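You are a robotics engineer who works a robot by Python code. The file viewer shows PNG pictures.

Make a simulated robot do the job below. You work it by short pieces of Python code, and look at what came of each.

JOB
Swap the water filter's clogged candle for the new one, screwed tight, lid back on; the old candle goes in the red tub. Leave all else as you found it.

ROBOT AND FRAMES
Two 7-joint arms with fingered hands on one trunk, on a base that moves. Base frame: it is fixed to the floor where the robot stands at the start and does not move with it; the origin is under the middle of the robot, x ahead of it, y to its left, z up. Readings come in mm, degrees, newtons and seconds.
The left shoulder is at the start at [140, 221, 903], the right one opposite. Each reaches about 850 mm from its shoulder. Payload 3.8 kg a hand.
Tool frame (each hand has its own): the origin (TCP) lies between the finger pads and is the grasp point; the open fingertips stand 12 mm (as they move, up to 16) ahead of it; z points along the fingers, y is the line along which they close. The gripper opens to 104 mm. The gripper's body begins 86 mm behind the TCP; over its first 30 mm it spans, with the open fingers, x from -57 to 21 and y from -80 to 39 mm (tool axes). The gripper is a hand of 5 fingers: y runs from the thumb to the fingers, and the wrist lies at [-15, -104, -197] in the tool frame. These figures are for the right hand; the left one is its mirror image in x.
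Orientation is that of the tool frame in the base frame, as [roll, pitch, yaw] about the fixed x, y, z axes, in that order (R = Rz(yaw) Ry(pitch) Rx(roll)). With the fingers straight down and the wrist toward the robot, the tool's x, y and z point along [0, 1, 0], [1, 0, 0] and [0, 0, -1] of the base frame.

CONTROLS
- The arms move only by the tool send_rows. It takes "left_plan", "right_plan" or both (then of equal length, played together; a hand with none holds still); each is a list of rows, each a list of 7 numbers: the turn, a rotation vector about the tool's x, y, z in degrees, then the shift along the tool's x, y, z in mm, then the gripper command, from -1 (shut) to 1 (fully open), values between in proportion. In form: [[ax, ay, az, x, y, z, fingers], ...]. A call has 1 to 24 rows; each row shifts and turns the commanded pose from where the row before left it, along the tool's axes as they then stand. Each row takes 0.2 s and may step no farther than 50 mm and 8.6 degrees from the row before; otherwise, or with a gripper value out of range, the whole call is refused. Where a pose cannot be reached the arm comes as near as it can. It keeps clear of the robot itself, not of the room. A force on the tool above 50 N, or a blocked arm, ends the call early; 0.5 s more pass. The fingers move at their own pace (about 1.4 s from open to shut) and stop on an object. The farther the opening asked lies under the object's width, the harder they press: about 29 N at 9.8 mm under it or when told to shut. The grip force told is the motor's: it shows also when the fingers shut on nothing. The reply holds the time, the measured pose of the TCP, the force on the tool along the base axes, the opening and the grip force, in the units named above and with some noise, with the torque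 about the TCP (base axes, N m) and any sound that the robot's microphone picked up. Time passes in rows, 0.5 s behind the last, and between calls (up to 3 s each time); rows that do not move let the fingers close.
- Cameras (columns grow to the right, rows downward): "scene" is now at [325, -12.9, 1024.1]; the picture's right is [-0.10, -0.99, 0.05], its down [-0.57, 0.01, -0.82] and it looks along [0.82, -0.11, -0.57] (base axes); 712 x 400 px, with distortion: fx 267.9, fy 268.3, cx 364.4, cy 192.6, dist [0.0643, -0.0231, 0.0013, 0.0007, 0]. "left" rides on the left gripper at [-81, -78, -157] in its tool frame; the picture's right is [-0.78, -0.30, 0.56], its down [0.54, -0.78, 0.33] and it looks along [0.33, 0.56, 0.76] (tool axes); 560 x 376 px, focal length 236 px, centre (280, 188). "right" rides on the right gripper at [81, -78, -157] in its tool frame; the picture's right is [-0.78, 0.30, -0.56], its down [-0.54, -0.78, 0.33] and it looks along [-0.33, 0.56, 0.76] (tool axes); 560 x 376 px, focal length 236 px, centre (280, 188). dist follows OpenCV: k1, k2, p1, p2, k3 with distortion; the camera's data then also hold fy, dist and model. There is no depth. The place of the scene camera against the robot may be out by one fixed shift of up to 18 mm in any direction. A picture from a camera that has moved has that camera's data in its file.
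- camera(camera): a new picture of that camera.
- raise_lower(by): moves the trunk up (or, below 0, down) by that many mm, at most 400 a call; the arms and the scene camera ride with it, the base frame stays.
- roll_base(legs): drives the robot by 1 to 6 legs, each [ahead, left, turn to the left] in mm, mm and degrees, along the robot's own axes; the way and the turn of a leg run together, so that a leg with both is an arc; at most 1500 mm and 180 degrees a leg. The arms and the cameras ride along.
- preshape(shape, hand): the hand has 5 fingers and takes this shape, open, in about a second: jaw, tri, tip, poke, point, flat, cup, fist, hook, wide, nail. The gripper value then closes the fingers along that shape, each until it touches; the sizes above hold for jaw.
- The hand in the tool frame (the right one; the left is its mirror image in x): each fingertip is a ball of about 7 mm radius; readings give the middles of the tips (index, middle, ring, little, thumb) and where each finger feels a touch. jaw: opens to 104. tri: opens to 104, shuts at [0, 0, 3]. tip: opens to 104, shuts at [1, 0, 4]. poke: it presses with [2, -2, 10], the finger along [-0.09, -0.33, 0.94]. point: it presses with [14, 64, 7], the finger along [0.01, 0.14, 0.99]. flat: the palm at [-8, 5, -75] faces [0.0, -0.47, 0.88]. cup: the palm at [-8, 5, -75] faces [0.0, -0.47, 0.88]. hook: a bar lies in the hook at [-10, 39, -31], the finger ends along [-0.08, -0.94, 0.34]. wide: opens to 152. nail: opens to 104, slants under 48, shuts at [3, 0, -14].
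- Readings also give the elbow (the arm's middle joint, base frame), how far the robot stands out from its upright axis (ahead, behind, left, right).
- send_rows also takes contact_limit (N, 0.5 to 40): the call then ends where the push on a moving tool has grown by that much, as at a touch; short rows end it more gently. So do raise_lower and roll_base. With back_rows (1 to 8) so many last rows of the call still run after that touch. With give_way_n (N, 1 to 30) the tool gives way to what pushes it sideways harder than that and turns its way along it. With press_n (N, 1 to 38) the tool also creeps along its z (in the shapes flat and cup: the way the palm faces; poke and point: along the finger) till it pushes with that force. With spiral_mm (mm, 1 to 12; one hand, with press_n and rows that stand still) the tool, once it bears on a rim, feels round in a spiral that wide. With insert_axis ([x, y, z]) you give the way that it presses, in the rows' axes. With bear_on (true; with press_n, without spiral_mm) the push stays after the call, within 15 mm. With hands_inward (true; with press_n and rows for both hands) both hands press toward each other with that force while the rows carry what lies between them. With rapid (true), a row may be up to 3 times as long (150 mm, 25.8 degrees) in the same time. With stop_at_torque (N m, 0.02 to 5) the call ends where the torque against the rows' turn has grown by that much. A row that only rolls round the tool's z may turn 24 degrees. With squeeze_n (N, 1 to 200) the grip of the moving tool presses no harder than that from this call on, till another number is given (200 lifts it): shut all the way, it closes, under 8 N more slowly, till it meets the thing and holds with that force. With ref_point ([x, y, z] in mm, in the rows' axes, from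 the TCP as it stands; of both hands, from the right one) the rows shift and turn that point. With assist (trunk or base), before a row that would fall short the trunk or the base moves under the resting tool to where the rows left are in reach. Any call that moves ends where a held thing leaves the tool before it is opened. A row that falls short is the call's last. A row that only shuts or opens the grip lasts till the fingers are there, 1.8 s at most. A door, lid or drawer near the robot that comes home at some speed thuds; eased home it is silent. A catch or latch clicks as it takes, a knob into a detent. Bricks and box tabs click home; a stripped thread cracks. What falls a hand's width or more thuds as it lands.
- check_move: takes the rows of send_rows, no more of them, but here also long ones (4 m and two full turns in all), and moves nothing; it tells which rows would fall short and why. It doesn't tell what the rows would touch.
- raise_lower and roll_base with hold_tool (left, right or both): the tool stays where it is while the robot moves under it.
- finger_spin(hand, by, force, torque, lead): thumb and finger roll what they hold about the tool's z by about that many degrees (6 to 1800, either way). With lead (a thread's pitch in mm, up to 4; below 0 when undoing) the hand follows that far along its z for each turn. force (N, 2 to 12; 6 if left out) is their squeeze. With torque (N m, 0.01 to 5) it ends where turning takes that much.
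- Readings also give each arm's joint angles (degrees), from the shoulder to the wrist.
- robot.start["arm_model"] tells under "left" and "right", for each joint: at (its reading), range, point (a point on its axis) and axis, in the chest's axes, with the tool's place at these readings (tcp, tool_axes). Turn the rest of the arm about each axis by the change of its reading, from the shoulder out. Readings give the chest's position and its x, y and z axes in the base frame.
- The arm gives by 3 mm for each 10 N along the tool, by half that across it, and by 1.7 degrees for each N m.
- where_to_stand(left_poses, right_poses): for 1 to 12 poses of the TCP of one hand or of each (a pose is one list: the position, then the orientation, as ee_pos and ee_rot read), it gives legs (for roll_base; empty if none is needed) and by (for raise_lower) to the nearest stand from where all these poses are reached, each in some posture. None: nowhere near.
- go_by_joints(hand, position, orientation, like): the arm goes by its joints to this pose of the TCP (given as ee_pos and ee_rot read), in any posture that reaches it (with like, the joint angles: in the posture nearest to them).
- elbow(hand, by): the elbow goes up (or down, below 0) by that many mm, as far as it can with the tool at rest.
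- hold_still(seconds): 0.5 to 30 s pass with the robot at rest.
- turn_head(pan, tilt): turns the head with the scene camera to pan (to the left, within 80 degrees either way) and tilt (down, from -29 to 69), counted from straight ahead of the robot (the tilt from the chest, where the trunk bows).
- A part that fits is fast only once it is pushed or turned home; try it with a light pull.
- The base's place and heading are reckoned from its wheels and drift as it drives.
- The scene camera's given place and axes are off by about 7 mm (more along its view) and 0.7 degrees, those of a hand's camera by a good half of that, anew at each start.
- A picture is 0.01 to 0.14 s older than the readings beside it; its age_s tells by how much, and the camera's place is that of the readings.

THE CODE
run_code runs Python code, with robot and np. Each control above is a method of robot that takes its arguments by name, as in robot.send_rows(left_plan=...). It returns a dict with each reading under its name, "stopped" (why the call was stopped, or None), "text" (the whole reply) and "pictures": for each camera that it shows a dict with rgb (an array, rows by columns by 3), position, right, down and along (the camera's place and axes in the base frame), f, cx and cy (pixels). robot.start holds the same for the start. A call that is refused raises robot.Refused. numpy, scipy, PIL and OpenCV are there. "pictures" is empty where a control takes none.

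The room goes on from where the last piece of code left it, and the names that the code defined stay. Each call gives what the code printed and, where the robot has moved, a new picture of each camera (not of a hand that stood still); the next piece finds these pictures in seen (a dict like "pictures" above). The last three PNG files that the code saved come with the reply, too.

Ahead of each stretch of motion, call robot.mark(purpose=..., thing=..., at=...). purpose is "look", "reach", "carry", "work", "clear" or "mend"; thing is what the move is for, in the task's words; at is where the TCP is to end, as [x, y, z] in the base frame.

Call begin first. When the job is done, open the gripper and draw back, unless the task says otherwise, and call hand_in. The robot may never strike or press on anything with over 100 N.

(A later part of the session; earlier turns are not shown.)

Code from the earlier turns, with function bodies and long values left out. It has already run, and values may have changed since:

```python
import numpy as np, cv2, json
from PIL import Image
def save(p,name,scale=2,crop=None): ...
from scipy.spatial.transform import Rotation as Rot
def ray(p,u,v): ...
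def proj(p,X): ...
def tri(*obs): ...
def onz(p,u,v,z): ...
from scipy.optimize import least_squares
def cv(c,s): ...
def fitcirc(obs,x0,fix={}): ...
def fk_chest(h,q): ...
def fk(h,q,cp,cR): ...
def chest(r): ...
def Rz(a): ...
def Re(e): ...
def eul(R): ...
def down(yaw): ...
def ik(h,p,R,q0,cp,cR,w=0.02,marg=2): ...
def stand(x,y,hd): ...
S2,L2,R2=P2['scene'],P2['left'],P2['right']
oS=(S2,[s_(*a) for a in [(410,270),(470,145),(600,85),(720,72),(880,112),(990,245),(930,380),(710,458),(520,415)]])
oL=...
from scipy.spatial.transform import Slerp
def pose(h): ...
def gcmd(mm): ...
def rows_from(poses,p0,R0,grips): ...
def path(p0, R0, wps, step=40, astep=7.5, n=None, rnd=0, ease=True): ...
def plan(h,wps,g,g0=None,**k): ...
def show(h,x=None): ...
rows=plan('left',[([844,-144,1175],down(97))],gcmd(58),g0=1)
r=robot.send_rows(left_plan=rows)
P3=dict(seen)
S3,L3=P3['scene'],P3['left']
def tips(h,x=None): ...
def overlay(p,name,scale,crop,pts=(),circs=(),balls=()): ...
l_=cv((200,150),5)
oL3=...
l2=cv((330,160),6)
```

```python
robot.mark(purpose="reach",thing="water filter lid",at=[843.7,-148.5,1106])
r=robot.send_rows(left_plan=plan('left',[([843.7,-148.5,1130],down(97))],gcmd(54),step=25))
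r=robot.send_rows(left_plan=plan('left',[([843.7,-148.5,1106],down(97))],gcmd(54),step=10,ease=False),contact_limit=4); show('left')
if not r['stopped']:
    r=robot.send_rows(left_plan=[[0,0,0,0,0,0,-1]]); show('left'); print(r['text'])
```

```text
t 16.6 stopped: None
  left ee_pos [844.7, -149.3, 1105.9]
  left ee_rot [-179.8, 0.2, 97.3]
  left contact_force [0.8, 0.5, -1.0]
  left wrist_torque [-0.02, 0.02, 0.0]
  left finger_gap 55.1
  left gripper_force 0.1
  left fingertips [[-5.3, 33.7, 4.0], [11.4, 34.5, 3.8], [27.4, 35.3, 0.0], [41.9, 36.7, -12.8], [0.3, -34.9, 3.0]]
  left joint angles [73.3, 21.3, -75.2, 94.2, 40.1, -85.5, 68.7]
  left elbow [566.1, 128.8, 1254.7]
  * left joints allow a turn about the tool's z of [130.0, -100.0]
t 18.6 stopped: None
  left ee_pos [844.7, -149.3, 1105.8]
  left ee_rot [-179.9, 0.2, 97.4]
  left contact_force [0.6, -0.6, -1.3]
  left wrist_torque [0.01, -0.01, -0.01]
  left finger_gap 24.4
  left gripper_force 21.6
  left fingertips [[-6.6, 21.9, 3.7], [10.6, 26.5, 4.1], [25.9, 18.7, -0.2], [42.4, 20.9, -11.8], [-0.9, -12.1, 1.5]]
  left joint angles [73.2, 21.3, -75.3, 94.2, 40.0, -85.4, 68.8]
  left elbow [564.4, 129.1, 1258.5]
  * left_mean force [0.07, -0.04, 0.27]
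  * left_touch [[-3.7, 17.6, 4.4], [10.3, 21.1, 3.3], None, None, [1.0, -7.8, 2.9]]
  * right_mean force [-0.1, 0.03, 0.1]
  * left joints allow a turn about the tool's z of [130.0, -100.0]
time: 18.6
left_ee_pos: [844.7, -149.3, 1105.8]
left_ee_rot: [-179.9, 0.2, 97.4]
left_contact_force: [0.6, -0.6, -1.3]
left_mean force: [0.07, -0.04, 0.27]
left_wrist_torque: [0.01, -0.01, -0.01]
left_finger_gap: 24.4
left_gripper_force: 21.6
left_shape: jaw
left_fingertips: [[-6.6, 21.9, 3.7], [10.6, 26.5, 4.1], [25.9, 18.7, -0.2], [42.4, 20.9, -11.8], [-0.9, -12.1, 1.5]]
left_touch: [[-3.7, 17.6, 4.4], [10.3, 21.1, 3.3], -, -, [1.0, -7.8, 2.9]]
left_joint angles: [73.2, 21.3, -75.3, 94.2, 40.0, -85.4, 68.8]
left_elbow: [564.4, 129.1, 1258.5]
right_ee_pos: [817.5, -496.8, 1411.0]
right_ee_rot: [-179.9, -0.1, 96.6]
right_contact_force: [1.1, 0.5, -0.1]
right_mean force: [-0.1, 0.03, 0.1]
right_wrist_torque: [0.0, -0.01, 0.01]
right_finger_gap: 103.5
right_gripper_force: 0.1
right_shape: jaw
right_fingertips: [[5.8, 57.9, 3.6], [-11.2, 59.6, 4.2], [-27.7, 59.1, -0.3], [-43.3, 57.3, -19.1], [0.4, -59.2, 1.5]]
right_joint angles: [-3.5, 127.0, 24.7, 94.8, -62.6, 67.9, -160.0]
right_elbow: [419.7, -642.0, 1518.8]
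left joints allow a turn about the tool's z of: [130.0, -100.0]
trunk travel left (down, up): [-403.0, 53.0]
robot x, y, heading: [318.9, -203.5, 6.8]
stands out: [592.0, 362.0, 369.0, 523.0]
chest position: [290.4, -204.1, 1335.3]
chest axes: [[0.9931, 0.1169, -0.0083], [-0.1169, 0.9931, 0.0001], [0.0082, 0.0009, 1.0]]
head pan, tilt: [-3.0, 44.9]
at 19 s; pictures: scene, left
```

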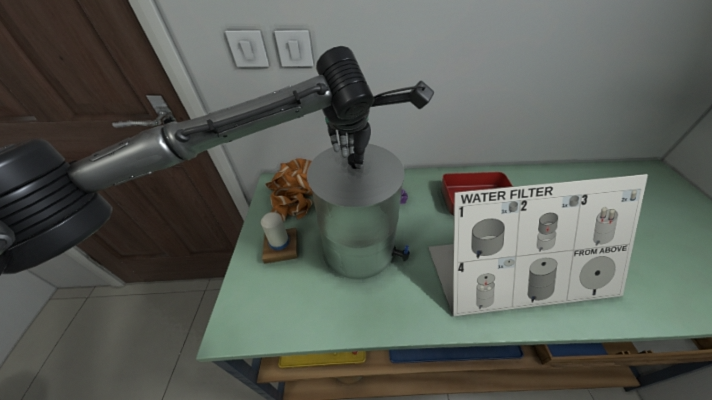

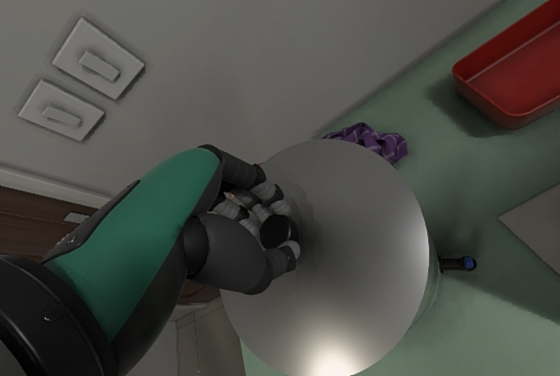

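```python
P4=dict(seen); S4,L4=P4['scene'],P4['left']
r_lidgrip=r
def touches(h,x=None):
    x=x or r
    return np.array([np.array(x[h+'_ee_pos'])+Re(x[h+'_ee_rot'])@np.array(t) for t in x[h+'_touch'] if t is not None])
print(touches('left'))
overlay(L4,'l.png',10,(220,170,340,290),pts=touches('left'),balls=tips('left'))
overlay(S4,'s.png',12,(320,115,400,190),pts=touches('left'))
```

```text
[[ 862.6 -150.7 1101.4]
 [ 864.3 -136.4 1102.4]
 [ 836.8 -149.3 1102.9]]
at 19 s; pictures: l.png, s.png
```

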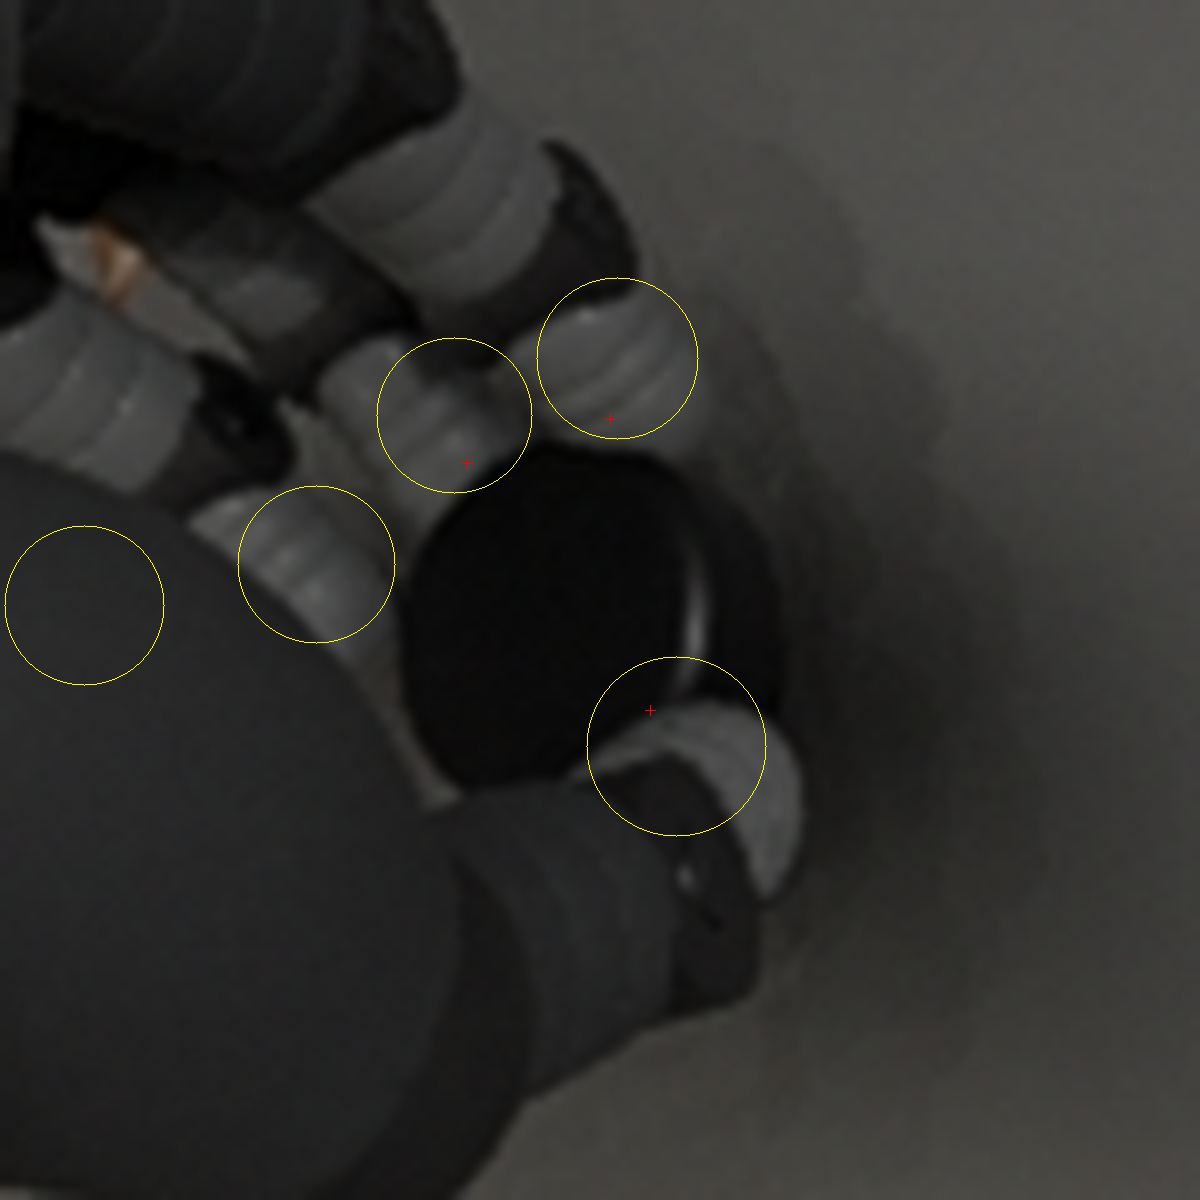

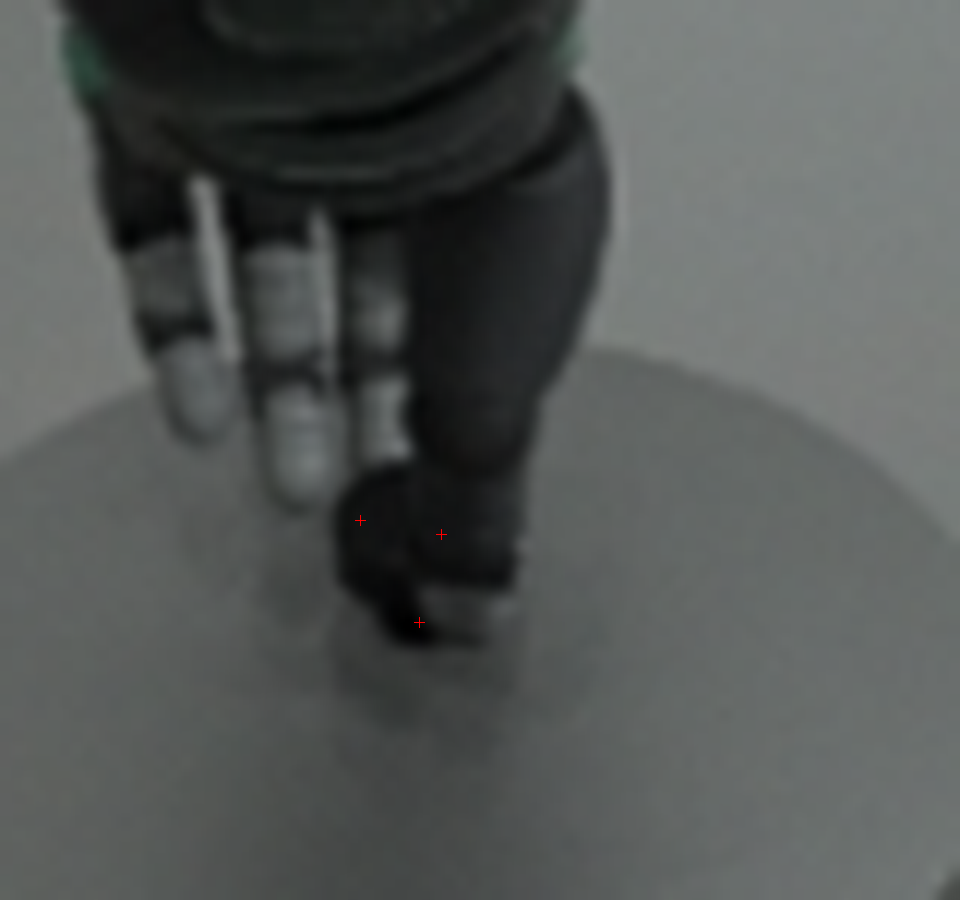

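```python
p0,R0=pose('left')
robot.mark(purpose="carry",thing="water filter lid",at=[844.7,-149.3,1156])
r=robot.send_rows(left_plan=rows_from([(p0+[0,0,d],R0) for d in (4,10,20,35,50)],p0,R0,[-1]*5)); show('left')
```

```text
t 20.1 stopped: stopped in row 5 (left hand): the held thing left the tool; the commanded pose is now the measured one
  left ee_pos [843.5, -147.9, 1130.9]
  left ee_rot [-179.8, 0.2, 97.3]
  left contact_force [0.1, 0.6, 0.0]
  left wrist_torque [-0.01, 0.01, -0.02]
  left finger_gap 11.7
  left gripper_force 28.6
  left fingertips [[-6.2, 12.8, 3.1], [10.2, 11.7, 1.2], [27.0, 10.5, -0.9], [42.4, 14.6, -12.6], [-0.9, 7.5, -5.1]]
  left joint angles [74.8, 21.1, -73.1, 94.7, 41.6, -88.0, 67.5]
  left elbow [565.0, 129.8, 1268.0]
  * left joints allow a turn about the tool's z of [130.0, -100.0]
  * stopped in row 5 (left hand) the held thing left the tool; the commanded pose is now the measured one
at 20 s; pictures: scene, left
```

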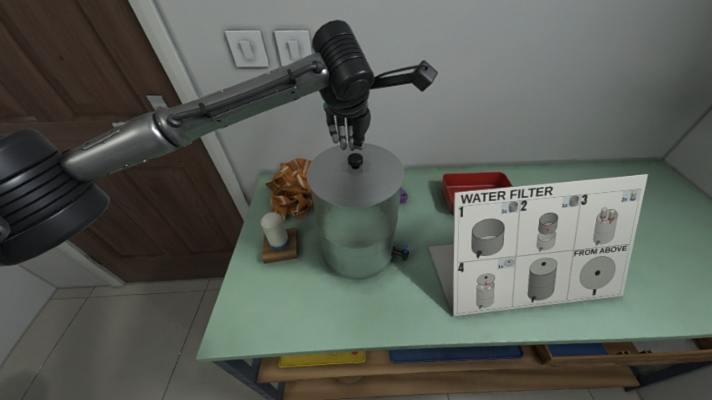

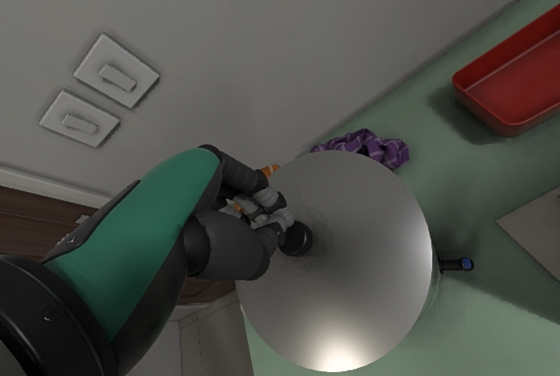

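```python
print(r['text'])
P5=dict(seen); S5,L5=P5['scene'],P5['left']
def avg(cam,n=6):
    ps=[robot.camera(camera=cam)['pictures'][cam] for _ in range(n)]
    p=dict(ps[-1]); p['rgb']=np.mean([q['rgb'].astype(float) for q in ps],0)
    for k in ('position','right','down','along'): p[k]=np.mean([q[k] for q in ps],0)
    return p
a=np.hstack([S3['rgb'][135:215,300:415],S5['rgb'][135:215,300:415]])
save(a,'s.png',6)
overlay(L5,'l.png',5,(200,140,460,376),balls=tips('left'))
```

```text
time: 20.1
left_ee_pos: [843.5, -147.9, 1130.9]
left_ee_rot: [-179.8, 0.2, 97.3]
left_contact_force: [0.1, 0.6, 0.0]
left_wrist_torque: [-0.01, 0.01, -0.02]
left_finger_gap: 11.7
left_gripper_force: 28.6
left_shape: jaw
left_fingertips: [[-6.2, 12.8, 3.1], [10.2, 11.7, 1.2], [27.0, 10.5, -0.9], [42.4, 14.6, -12.6], [-0.9, 7.5, -5.1]]
left_joint angles: [74.8, 21.1, -73.1, 94.7, 41.6, -88.0, 67.5]
left_elbow: [565.0, 129.8, 1268.0]
right_ee_pos: [817.7, -497.0, 1410.7]
right_ee_rot: [-179.9, -0.1, 96.6]
right_contact_force: [0.1, 0.2, -0.1]
right_wrist_torque: [-0.03, 0.0, 0.01]
right_finger_gap: 103.5
right_gripper_force: 0.0
right_shape: jaw
right_fingertips: [[5.8, 57.9, 3.6], [-11.2, 59.6, 4.2], [-27.7, 59.1, -0.3], [-43.3, 57.3, -19.1], [0.4, -59.2, 1.5]]
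right_joint angles: [-3.5, 127.0, 24.7, 94.8, -62.6, 67.9, -160.0]
right_elbow: [416.8, -640.7, 1520.6]
left joints allow a turn about the tool's z of: [130.0, -100.0]
trunk travel left (down, up): [-405.0, 52.0]
robot x, y, heading: [318.9, -203.4, 6.8]
stands out: [583.0, 362.0, 368.0, 523.0]
chest position: [290.7, -204.4, 1335.3]
chest axes: [[0.9931, 0.1169, -0.0084], [-0.1169, 0.9931, 0.0004], [0.0084, 0.0006, 1.0]]
head pan, tilt: [-3.0, 44.9]
stopped in row 5 (left hand): the held thing left the tool; the commanded pose is now the measured one
at 20 s; pictures: s.png, l.png
```

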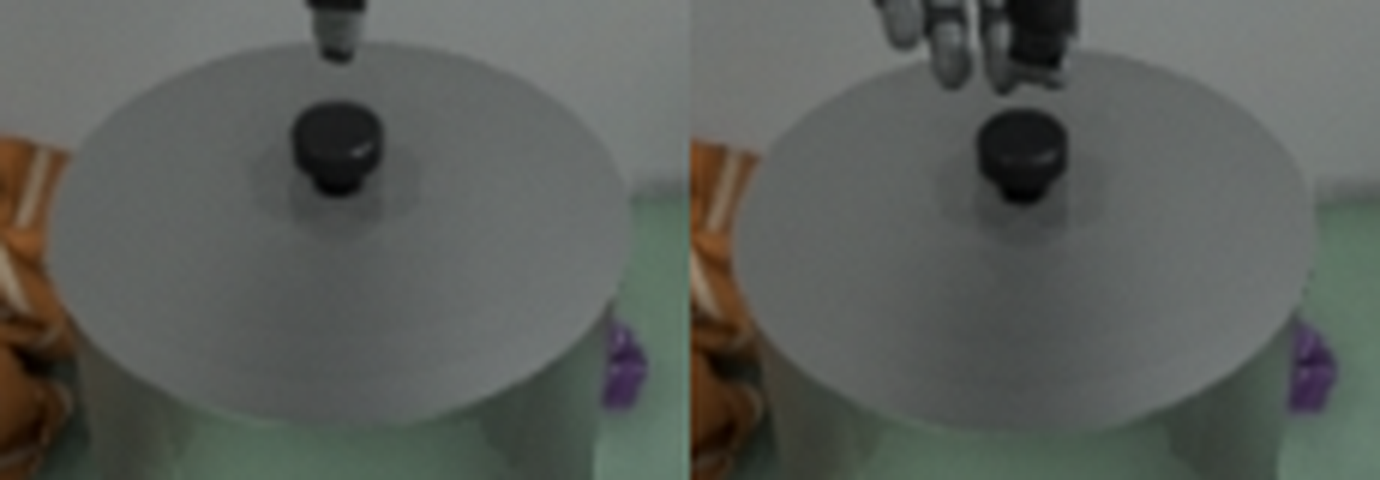

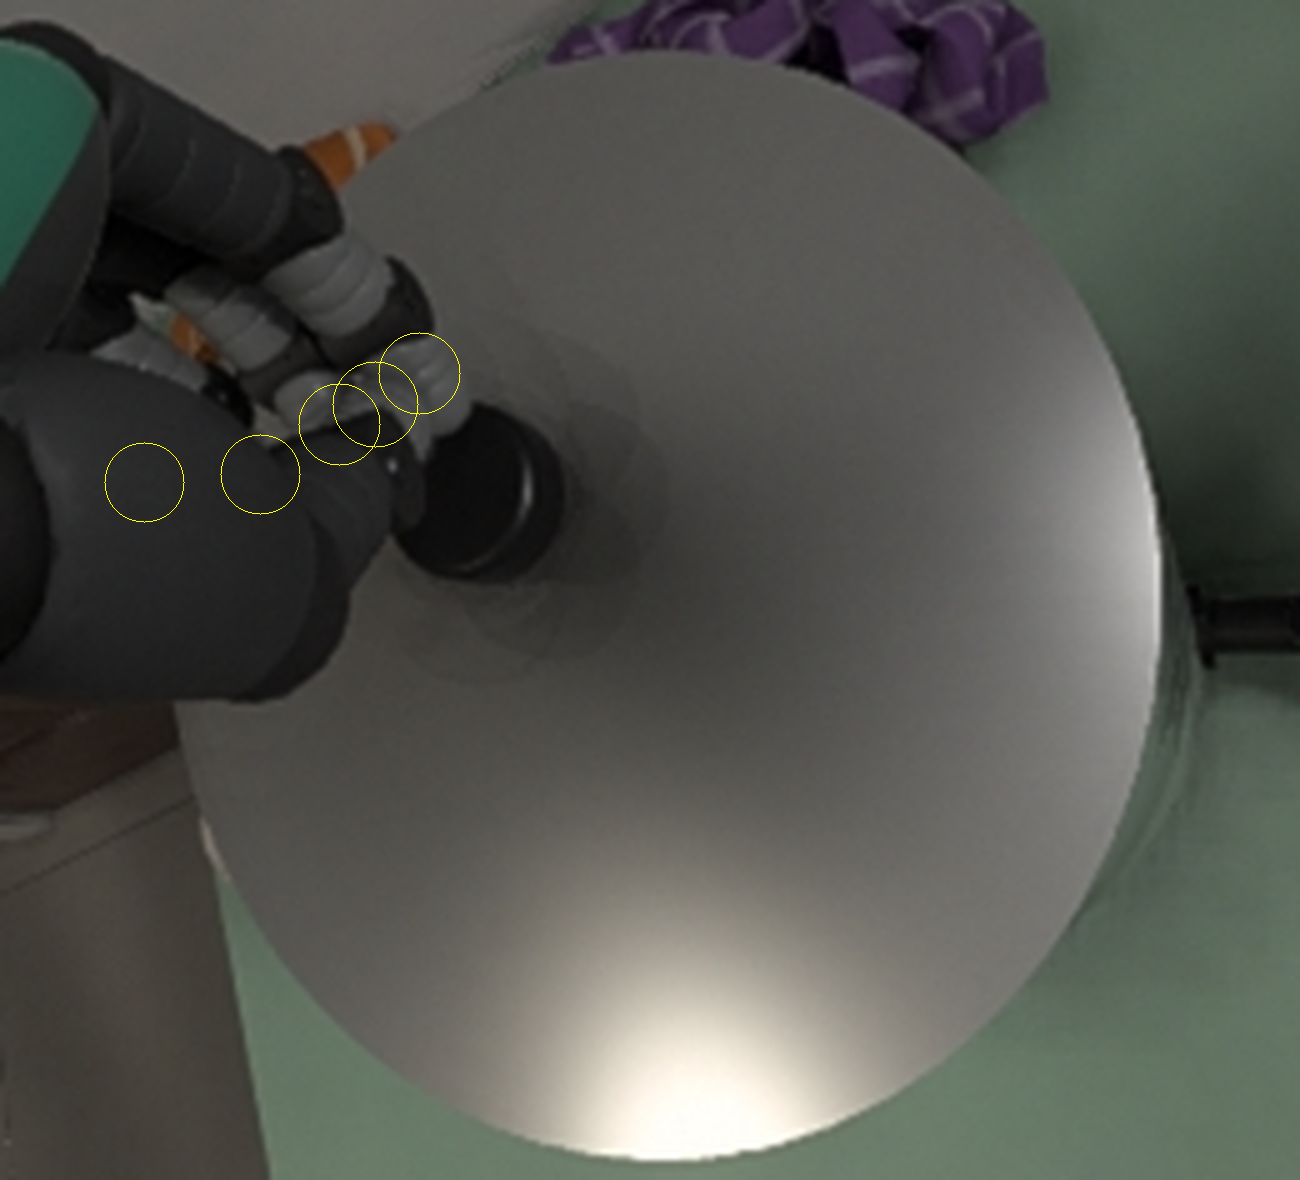

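```python
robot.mark(purpose="mend",thing="water filter lid",at=[850,-144,1098])
p0,R0=pose('left')
ps=[(p0+(np.array([850,-144,1131])-p0)*k/3,down(97)) for k in (1,2,3)]+[(np.array([850,-144,1124.]),down(97)),(np.array([850,-144,1112.]),down(97))]
r=robot.send_rows(left_plan=rows_from(ps,p0,R0,[gcmd(50)]*5)); show('left')
r=robot.send_rows(left_plan=plan('left',[([850,-144,1092],down(97))],gcmd(50),step=2.5,ease=False),contact_limit=3); show('left')
```

```text
t 21.6 stopped: None
  left ee_pos [848.7, -146.6, 1111.3]
  left ee_rot [179.7, 0.3, 96.9]
  left contact_force [0.1, -0.4, 0.0]
  left wrist_torque [-0.03, 0.01, 0.0]
  left finger_gap 49.6
  left gripper_force 0.0
  left fingertips [[-6.0, 31.1, 4.6], [10.9, 31.0, 3.2], [26.9, 32.0, 0.3], [43.0, 33.8, -12.6], [0.3, -32.9, 2.8]]
  left joint angles [73.1, 21.4, -73.9, 93.6, 39.9, -85.4, 67.1]
  left elbow [562.2, 130.8, 1256.2]
  * left joints allow a turn about the tool's z of [130.0, -100.0]
t 24.2 stopped: stopped in row 8 (left hand): the force on the tool changed by as much as was asked; the commanded pose now lies on the row's line, as far along as the tool got
  left ee_pos [850.3, -141.7, 1093.1]
  left ee_rot [179.9, -0.1, 96.9]
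  left contact_force [0.1, -0.6, 1.8]
  left wrist_torque [0.03, -0.06, 0.01]
  left finger_gap 50.3
  left gripper_force 0.0
  left fingertips [[-6.0, 31.1, 4.6], [10.9, 31.0, 3.2], [26.9, 32.0, 0.3], [43.0, 33.8, -12.6], [0.3, -32.9, 2.8]]
  left joint angles [71.6, 21.4, -74.8, 92.6, 38.5, -83.9, 67.0]
  left elbow [559.5, 129.0, 1250.0]
  * left_touch [None, [7.2, 30.9, 13.0], None, None, None]
  * left joints allow a turn about the tool's z of [120.0, -90.0]
  * stopped in row 8 (left hand) the force on the tool changed by as much as was asked; the commanded pose now lies on the row's line, as far along as the tool got
at 24 s; pictures: scene, left
```

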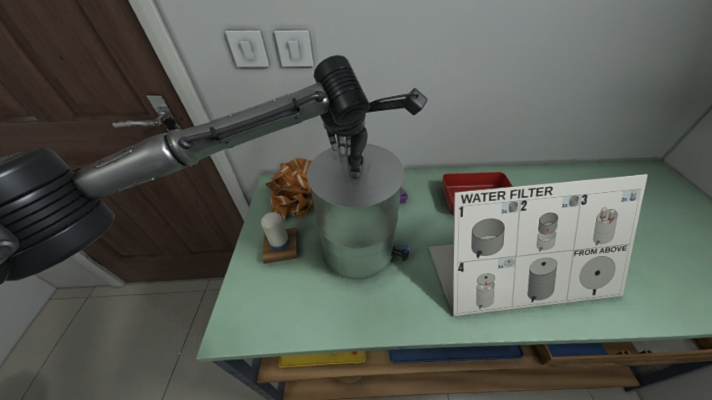

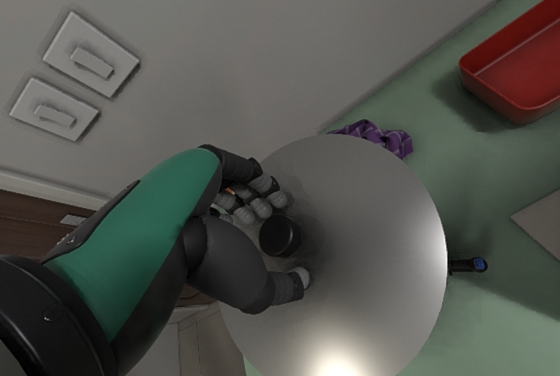

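```python
p0,R0=pose('left')
r=robot.send_rows(left_plan=rows_from([(p0+[0,-1.5,3.0],R0)],p0,R0,[gcmd(44)])+[[0,0,0,0,0,0,-1]]); show('left'); print(touches('left'))
overlay(robot.camera(camera='left')['pictures']['left'],'l.png',10,(220,170,340,290),pts=touches('left'))
```

```text
t 25.5 stopped: None
  left ee_pos [850.2, -144.0, 1094.9]
  left ee_rot [-179.9, -0.1, 97.0]
  left contact_force [-3.0, -0.5, 0.0]
  left wrist_torque [-0.07, 0.0, 0.06]
  left finger_gap 25.4
  left gripper_force 28.6
  left fingertips [[-8.3, 19.8, 3.5], [11.3, 18.8, 3.3], [26.7, 16.9, 0.3], [42.8, 19.3, -12.7], [-0.8, -14.1, 0.7]]
  left joint angles [71.7, 21.2, -74.7, 92.7, 38.7, -84.3, 67.2]
  left elbow [562.4, 128.0, 1252.1]
  * left_touch [[-8.1, 18.6, 3.0], [8.3, 18.8, -2.3], None, None, [-2.2, -12.4, 1.2]]
  * left joints allow a turn about the tool's z of [120.0, -90.0]
[[ 869.6 -149.8 1091.9]
 [ 867.9 -133.5 1097.2]
 [ 838.2 -147.7 1093.7]]
at 25 s; pictures: scene, left, l.png
```

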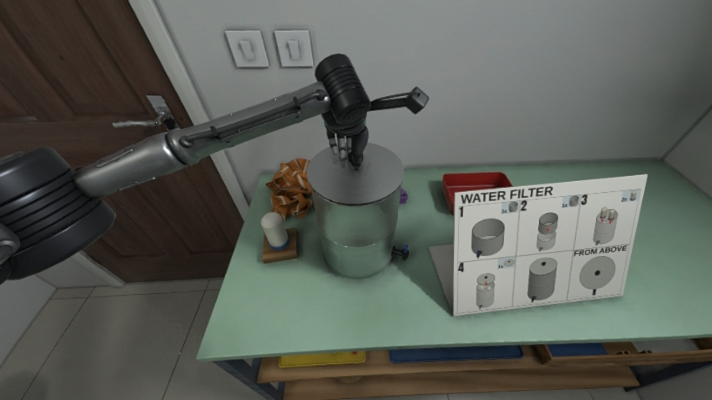

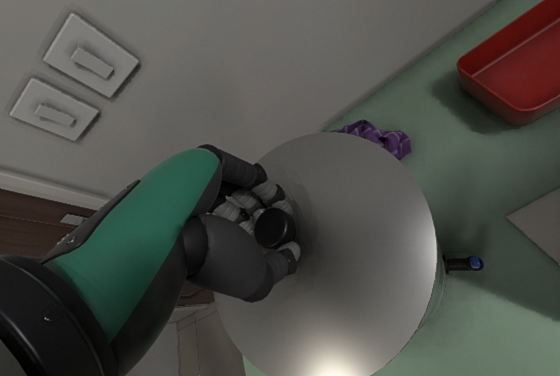

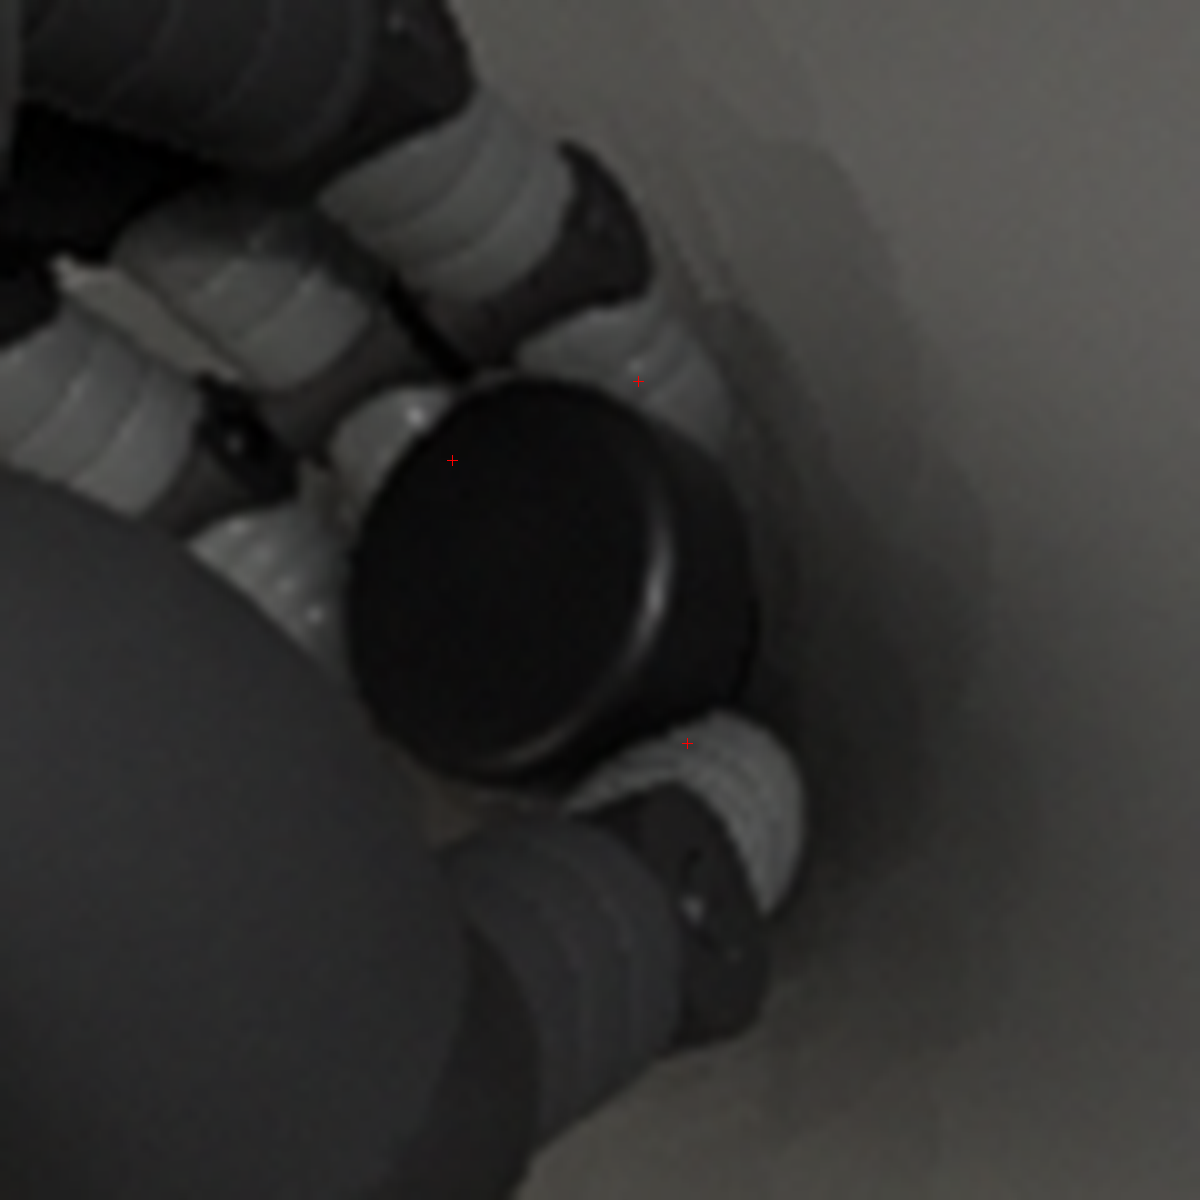

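```python
p0,R0=pose('left'); r_lidgrip=r
robot.mark(purpose="carry",thing="water filter lid",at=[850,-144,1140])
r=robot.send_rows(left_plan=rows_from([(p0+[0,0,d],R0) for d in (2,5,9,14,21,30,39,45)],p0,R0,[-1]*8)); show('left')
```

```text
t 27.4 stopped: None
  left ee_pos [850.6, -143.2, 1139.6]
  left ee_rot [180.0, -0.2, 96.9]
  left contact_force [0.4, 0.2, -1.6]
  left wrist_torque [0.01, 0.0, 0.01]
  left finger_gap 24.2
  left gripper_force 29.1
  left fingertips [[-6.8, 19.9, 3.3], [12.5, 18.8, 3.6], [27.4, 16.4, -0.2], [42.9, 17.8, -11.7], [-1.3, -12.8, 1.1]]
  left joint angles [75.1, 20.6, -71.4, 93.0, 41.8, -88.5, 64.9]
  left elbow [568.6, 124.5, 1269.0]
  * left_touch [[-6.0, 19.9, 2.3], [9.6, 18.5, 1.6], None, None, [-0.9, -11.0, -1.1]]
  * left joints allow a turn about the tool's z of [120.0, -90.0]
at 27 s; pictures: scene, left
```

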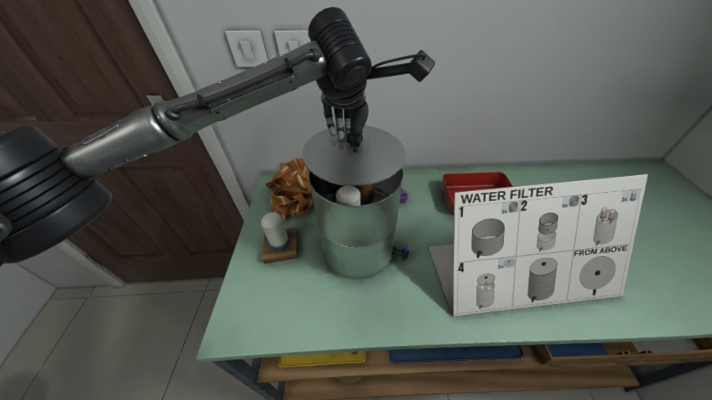

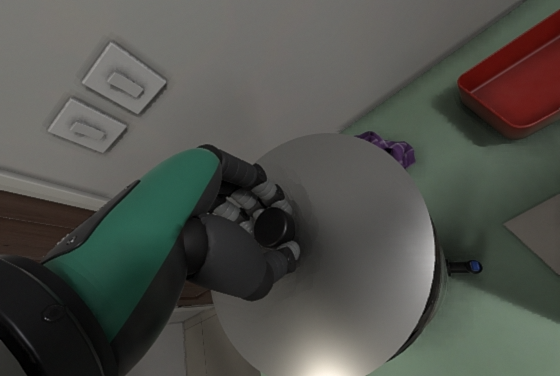

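```python
P6=dict(seen); S6,L6=P6['scene'],P6['left']
overlay(L6,'l.png',5,(200,120,470,376))
overlay(S6,'s.png',9,(295,115,420,225))
```

```text
at 27 s; pictures: l.png, s.png
```

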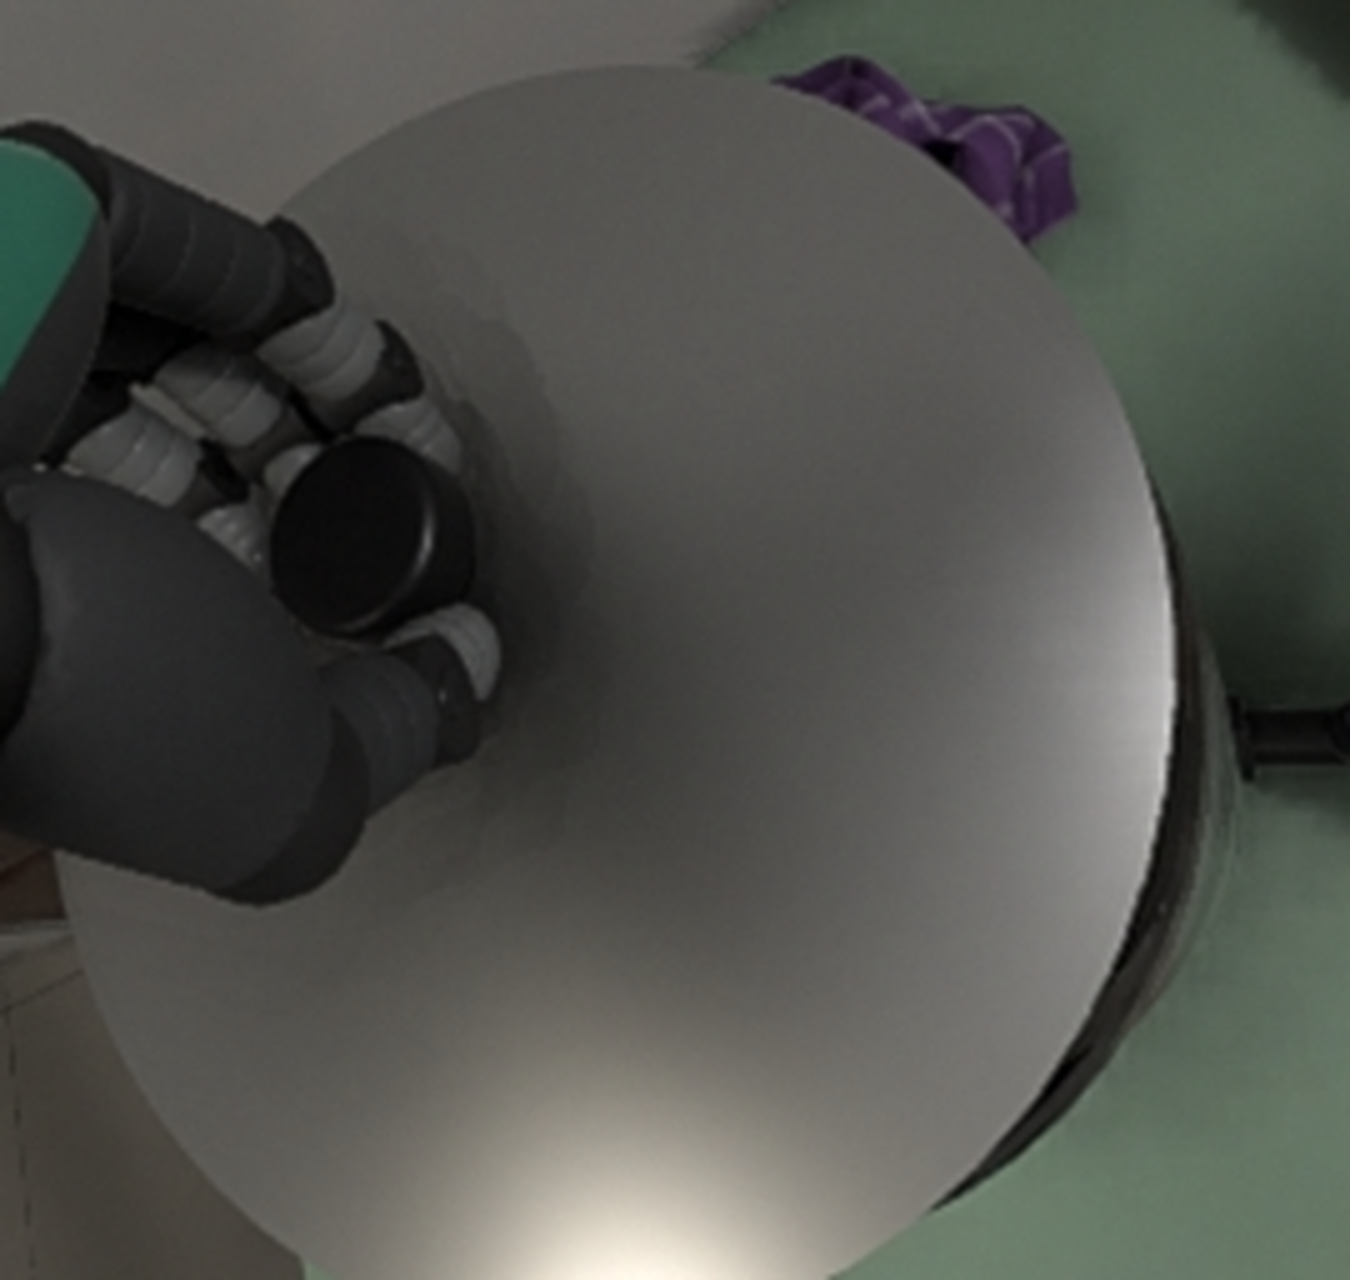

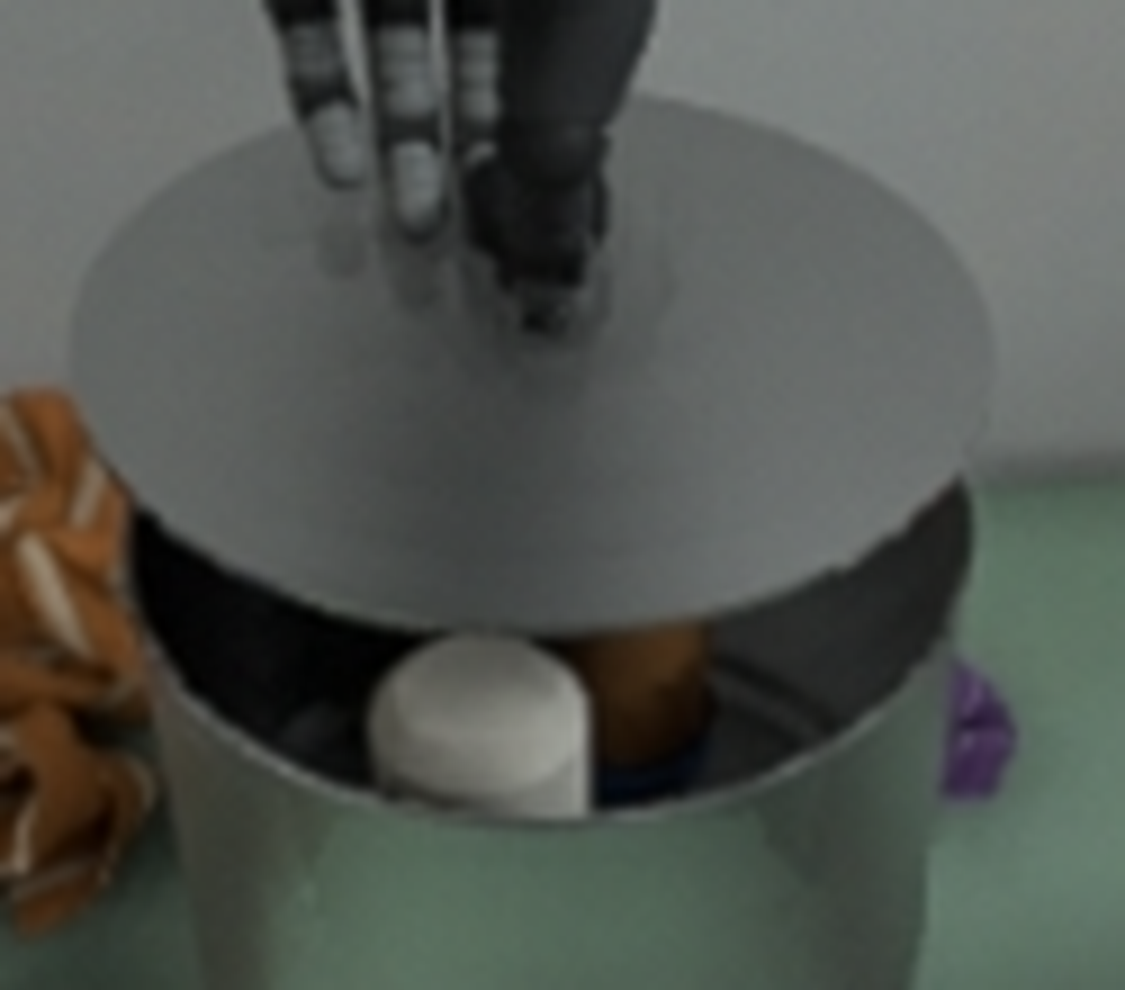

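```python
def fitcirc3(obs,x0,rad):
    def res(x):
        n=np.array([x[3],x[4],1.]);n/=np.linalg.norm(n);out=[]
        for p,pts in obs:
            for u,v in pts:
                o,d=ray(p,u,v); X=o+d*((x[:3]-o)@n)/(d@n); out.append(np.linalg.norm(X-x[:3])-rad)
        return np.array(out)
    s=least_squares(res,np.array([*x0,0,0.]),x_scale=[1,1,1,.01,.01])
    return s.x[:3].round(1),np.degrees(s.x[3:]).round(1),s.fun.round(1)
l_=cv((200,120),5)
oL6=(L6,[l_(*a) for a in [(275,212),(440,100),(630,65),(850,112),(1030,245),(1140,460),(1176,680),(1130,950),(1040,1100),(920,1218),(830,1278),(290,1250),(150,1090),(60,880)]])
for rad in (102,103): 
    print(rad,fitcirc3([oL6],[850,-142,1120],rad)); print(fitcirc3([oL3],[850,-142,1075],rad)); print(fitcirc3([oL],[850,-142,1075],rad))
s_=cv((295,115),9)
oS6=(S6,[s_(*a) for a in [(70,350),(130,225),(280,128),(660,97),(850,165),(997,360),(930,500),(750,605),(560,637),(330,605),(130,495)]])
print(fitcirc3([oS6],[850,-142,1120],102.5),fitcirc3([oS],[850,-142,1120],102.5))
# table height from left-camera pairs
print('card foot',tri((L3,498,226),(L6,504,224),(L2,543.3,225.7)))
l2=cv((330,160),6)
print('tap',tri((L3,472,266.5),(L6,475,267),(R2,77,222.4)))
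```

```text
102 (array([ 850.1, -143.6, 1121. ]), array([ 1.2, -1.6]), array([-0.7,  1. , -0.4, -0.3,  0.4, -0.5, -0.1,  0.7,  0.2, -0.3, -0.3,  0.4, -0.7,  0.5]))
(array([ 842.7, -146.2, 1077.8]), array([-0. ,  1.5]), array([-1.7,  0.5,  1.4, -0.4, -0.5, -0. , -0.5,  0.4,  0.9, -0.2, -0.6, -0.7,  0.8,  0.7]))
(array([ 844.6, -145.7, 1075.9]), array([-0.8,  0.6]), array([-0. , -0.3,  0.2,  0.5, -0.4, -0.6,  1.1, -0.3, -0.5,  0.3,  0. ,  0.1]))
103 (array([ 850.7, -142.7, 1119.3]), array([ 1.2, -1.6]), array([-0.7,  1. , -0.4, -0.3,  0.4, -0.5, -0.1,  0.7,  0.2, -0.3, -0.3,  0.4, -0.7,  0.5]))
(array([ 843.4, -145.3, 1075.3]), array([-0. ,  1.5]), array([-1.8,  0.5,  1.4, -0.4, -0.5, -0. , -0.5,  0.4,  0.9, -0.2, -0.7, -0.7,  0.8,  0.7]))
(array([ 845.3, -146.1, 1070.9]), array([-0.8,  0.6]), array([-0. , -0.3,  0.2,  0.5, -0.4, -0.6,  1.1, -0.3, -0.5,  0.3,  0. ,  0.1]))
(array([ 858.5, -147. , 1126. ]), array([ 1. , -1.5]), array([ 0.1, -0.5,  0.3,  0.2, -0.5,  0.7, -0.5,  0. ,  0.4, -0.5,  0.3])) (array([ 854.3, -151.3, 1077.7]), array([-0.2, -0.7]), array([-0.3,  0.8, -0.7,  0.1,  0.2,  0.1, -0.4,  0.6, -0.3]))
card foot (array([ 859.2, -351.2,  764.6]), [0.6, 0.8, 0.1])
tap (array([ 806.3, -273.9,  859.8]), [4.5, 2.5, 6.1])
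at 27 s; pictures: none, as the robot has not moved
```

```python
rows=plan('left',[([674,22,1142],down(97)),([674,22,862],down(97))],-1,step=36,rnd=0.7)
print(len(rows),robot.check_move(left_plan=rows)['text'])
robot.mark(purpose="carry",thing="water filter lid",at=[674,22,825])
r=robot.send_rows(left_plan=rows); show('left')
if not r['stopped']:
    r=robot.send_rows(left_plan=[[0,0,0,0,0,5,-1]]*12,contact_limit=3); show('left')
```

```text
16 every row is in reach
left fingertips at the last pose, as now bent (base frame): [[694.0, 17.0, 860.0], [690.0, 35.0, 860.0], [686.0, 50.0, 863.0], [686.0, 66.0, 875.0], [660.0, 18.0, 862.0]]
t 31.1 stopped: None
  left ee_pos [673.7, 23.3, 863.0]
  left ee_rot [-179.9, -0.2, 96.9]
  left contact_force [-0.4, 0.2, -1.8]
  left wrist_torque [-0.03, 0.03, -0.02]
  left finger_gap 23.5
  left gripper_force 28.8
  left fingertips [[-6.8, 19.9, 3.3], [11.1, 18.5, 2.7], [27.4, 16.4, -0.2], [42.9, 17.8, -11.7], [-1.8, -12.6, 1.0]]
  left joint angles [37.7, 58.3, -82.5, 115.5, 7.8, -58.0, 81.9]
  left elbow [386.9, 262.4, 1196.3]
  * left_touch [[-6.0, 19.7, 2.9], [12.4, 17.3, 2.0], None, None, [-1.8, -11.0, 0.0]]
  * left joints allow a turn about the tool's z of [50.0, -120.0]
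t 33.9 stopped: stopped in row 12 (left hand): the force on the tool changed by as much as was asked; the commanded pose now lies on the row's line, as far along as the tool got
  left ee_pos [673.8, 20.9, 815.4]
  left ee_rot [180.0, 0.0, 96.9]
  left contact_force [0.4, 0.6, 0.2]
  left wrist_torque [-0.06, -0.06, -0.02]
  left finger_gap 23.0
  left gripper_force 28.7
  left fingertips [[-6.8, 19.9, 3.3], [10.2, 18.2, 2.5], [27.4, 16.4, -0.2], [42.9, 17.8, -11.7], [-2.5, -13.5, 1.5]]
  left joint angles [35.2, 53.6, -84.6, 107.0, 2.5, -53.5, 85.5]
  left elbow [389.8, 246.8, 1172.9]
  * left_touch [[-6.9, 20.2, 3.1], [11.1, 17.1, 2.4], None, None, [-1.9, -11.5, 0.4]]
  * left joints allow a turn about the tool's z of [50.0, -130.0]
  * stopped in row 12 (left hand) the force on the tool changed by as much as was asked; the commanded pose now lies on the row's line, as far along as the tool got
at 34 s; pictures: scene, left
```

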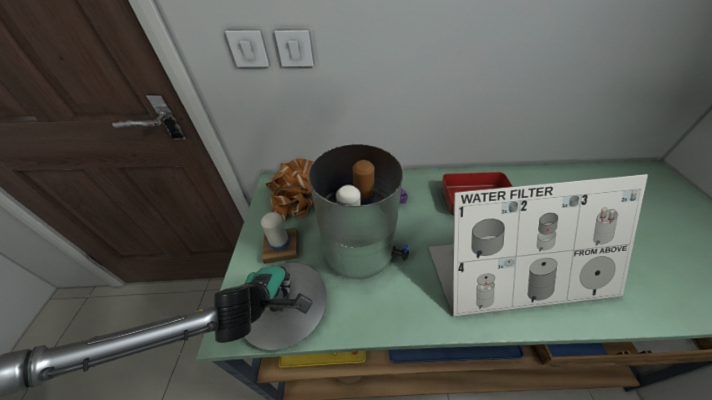

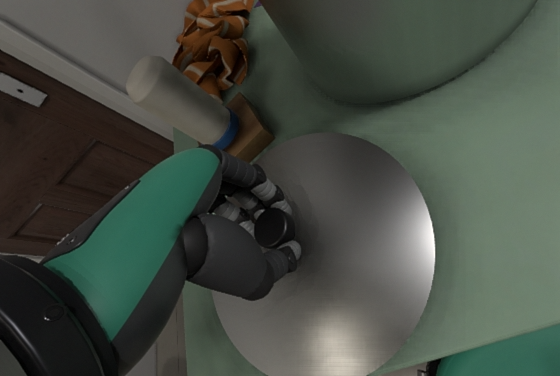

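```python
r_lidset=r
S7=avg('scene'); L7=avg('left',3); R7=avg('right',3)
overlay(S7,'s.png',10,(300,135,415,225))
overlay(L7,'l.png',6,(110,30,300,190))
overlay(R7,'r.png',7,(0,55,130,245))
```

```text
at 34 s; pictures: s.png, l.png, r.png
```

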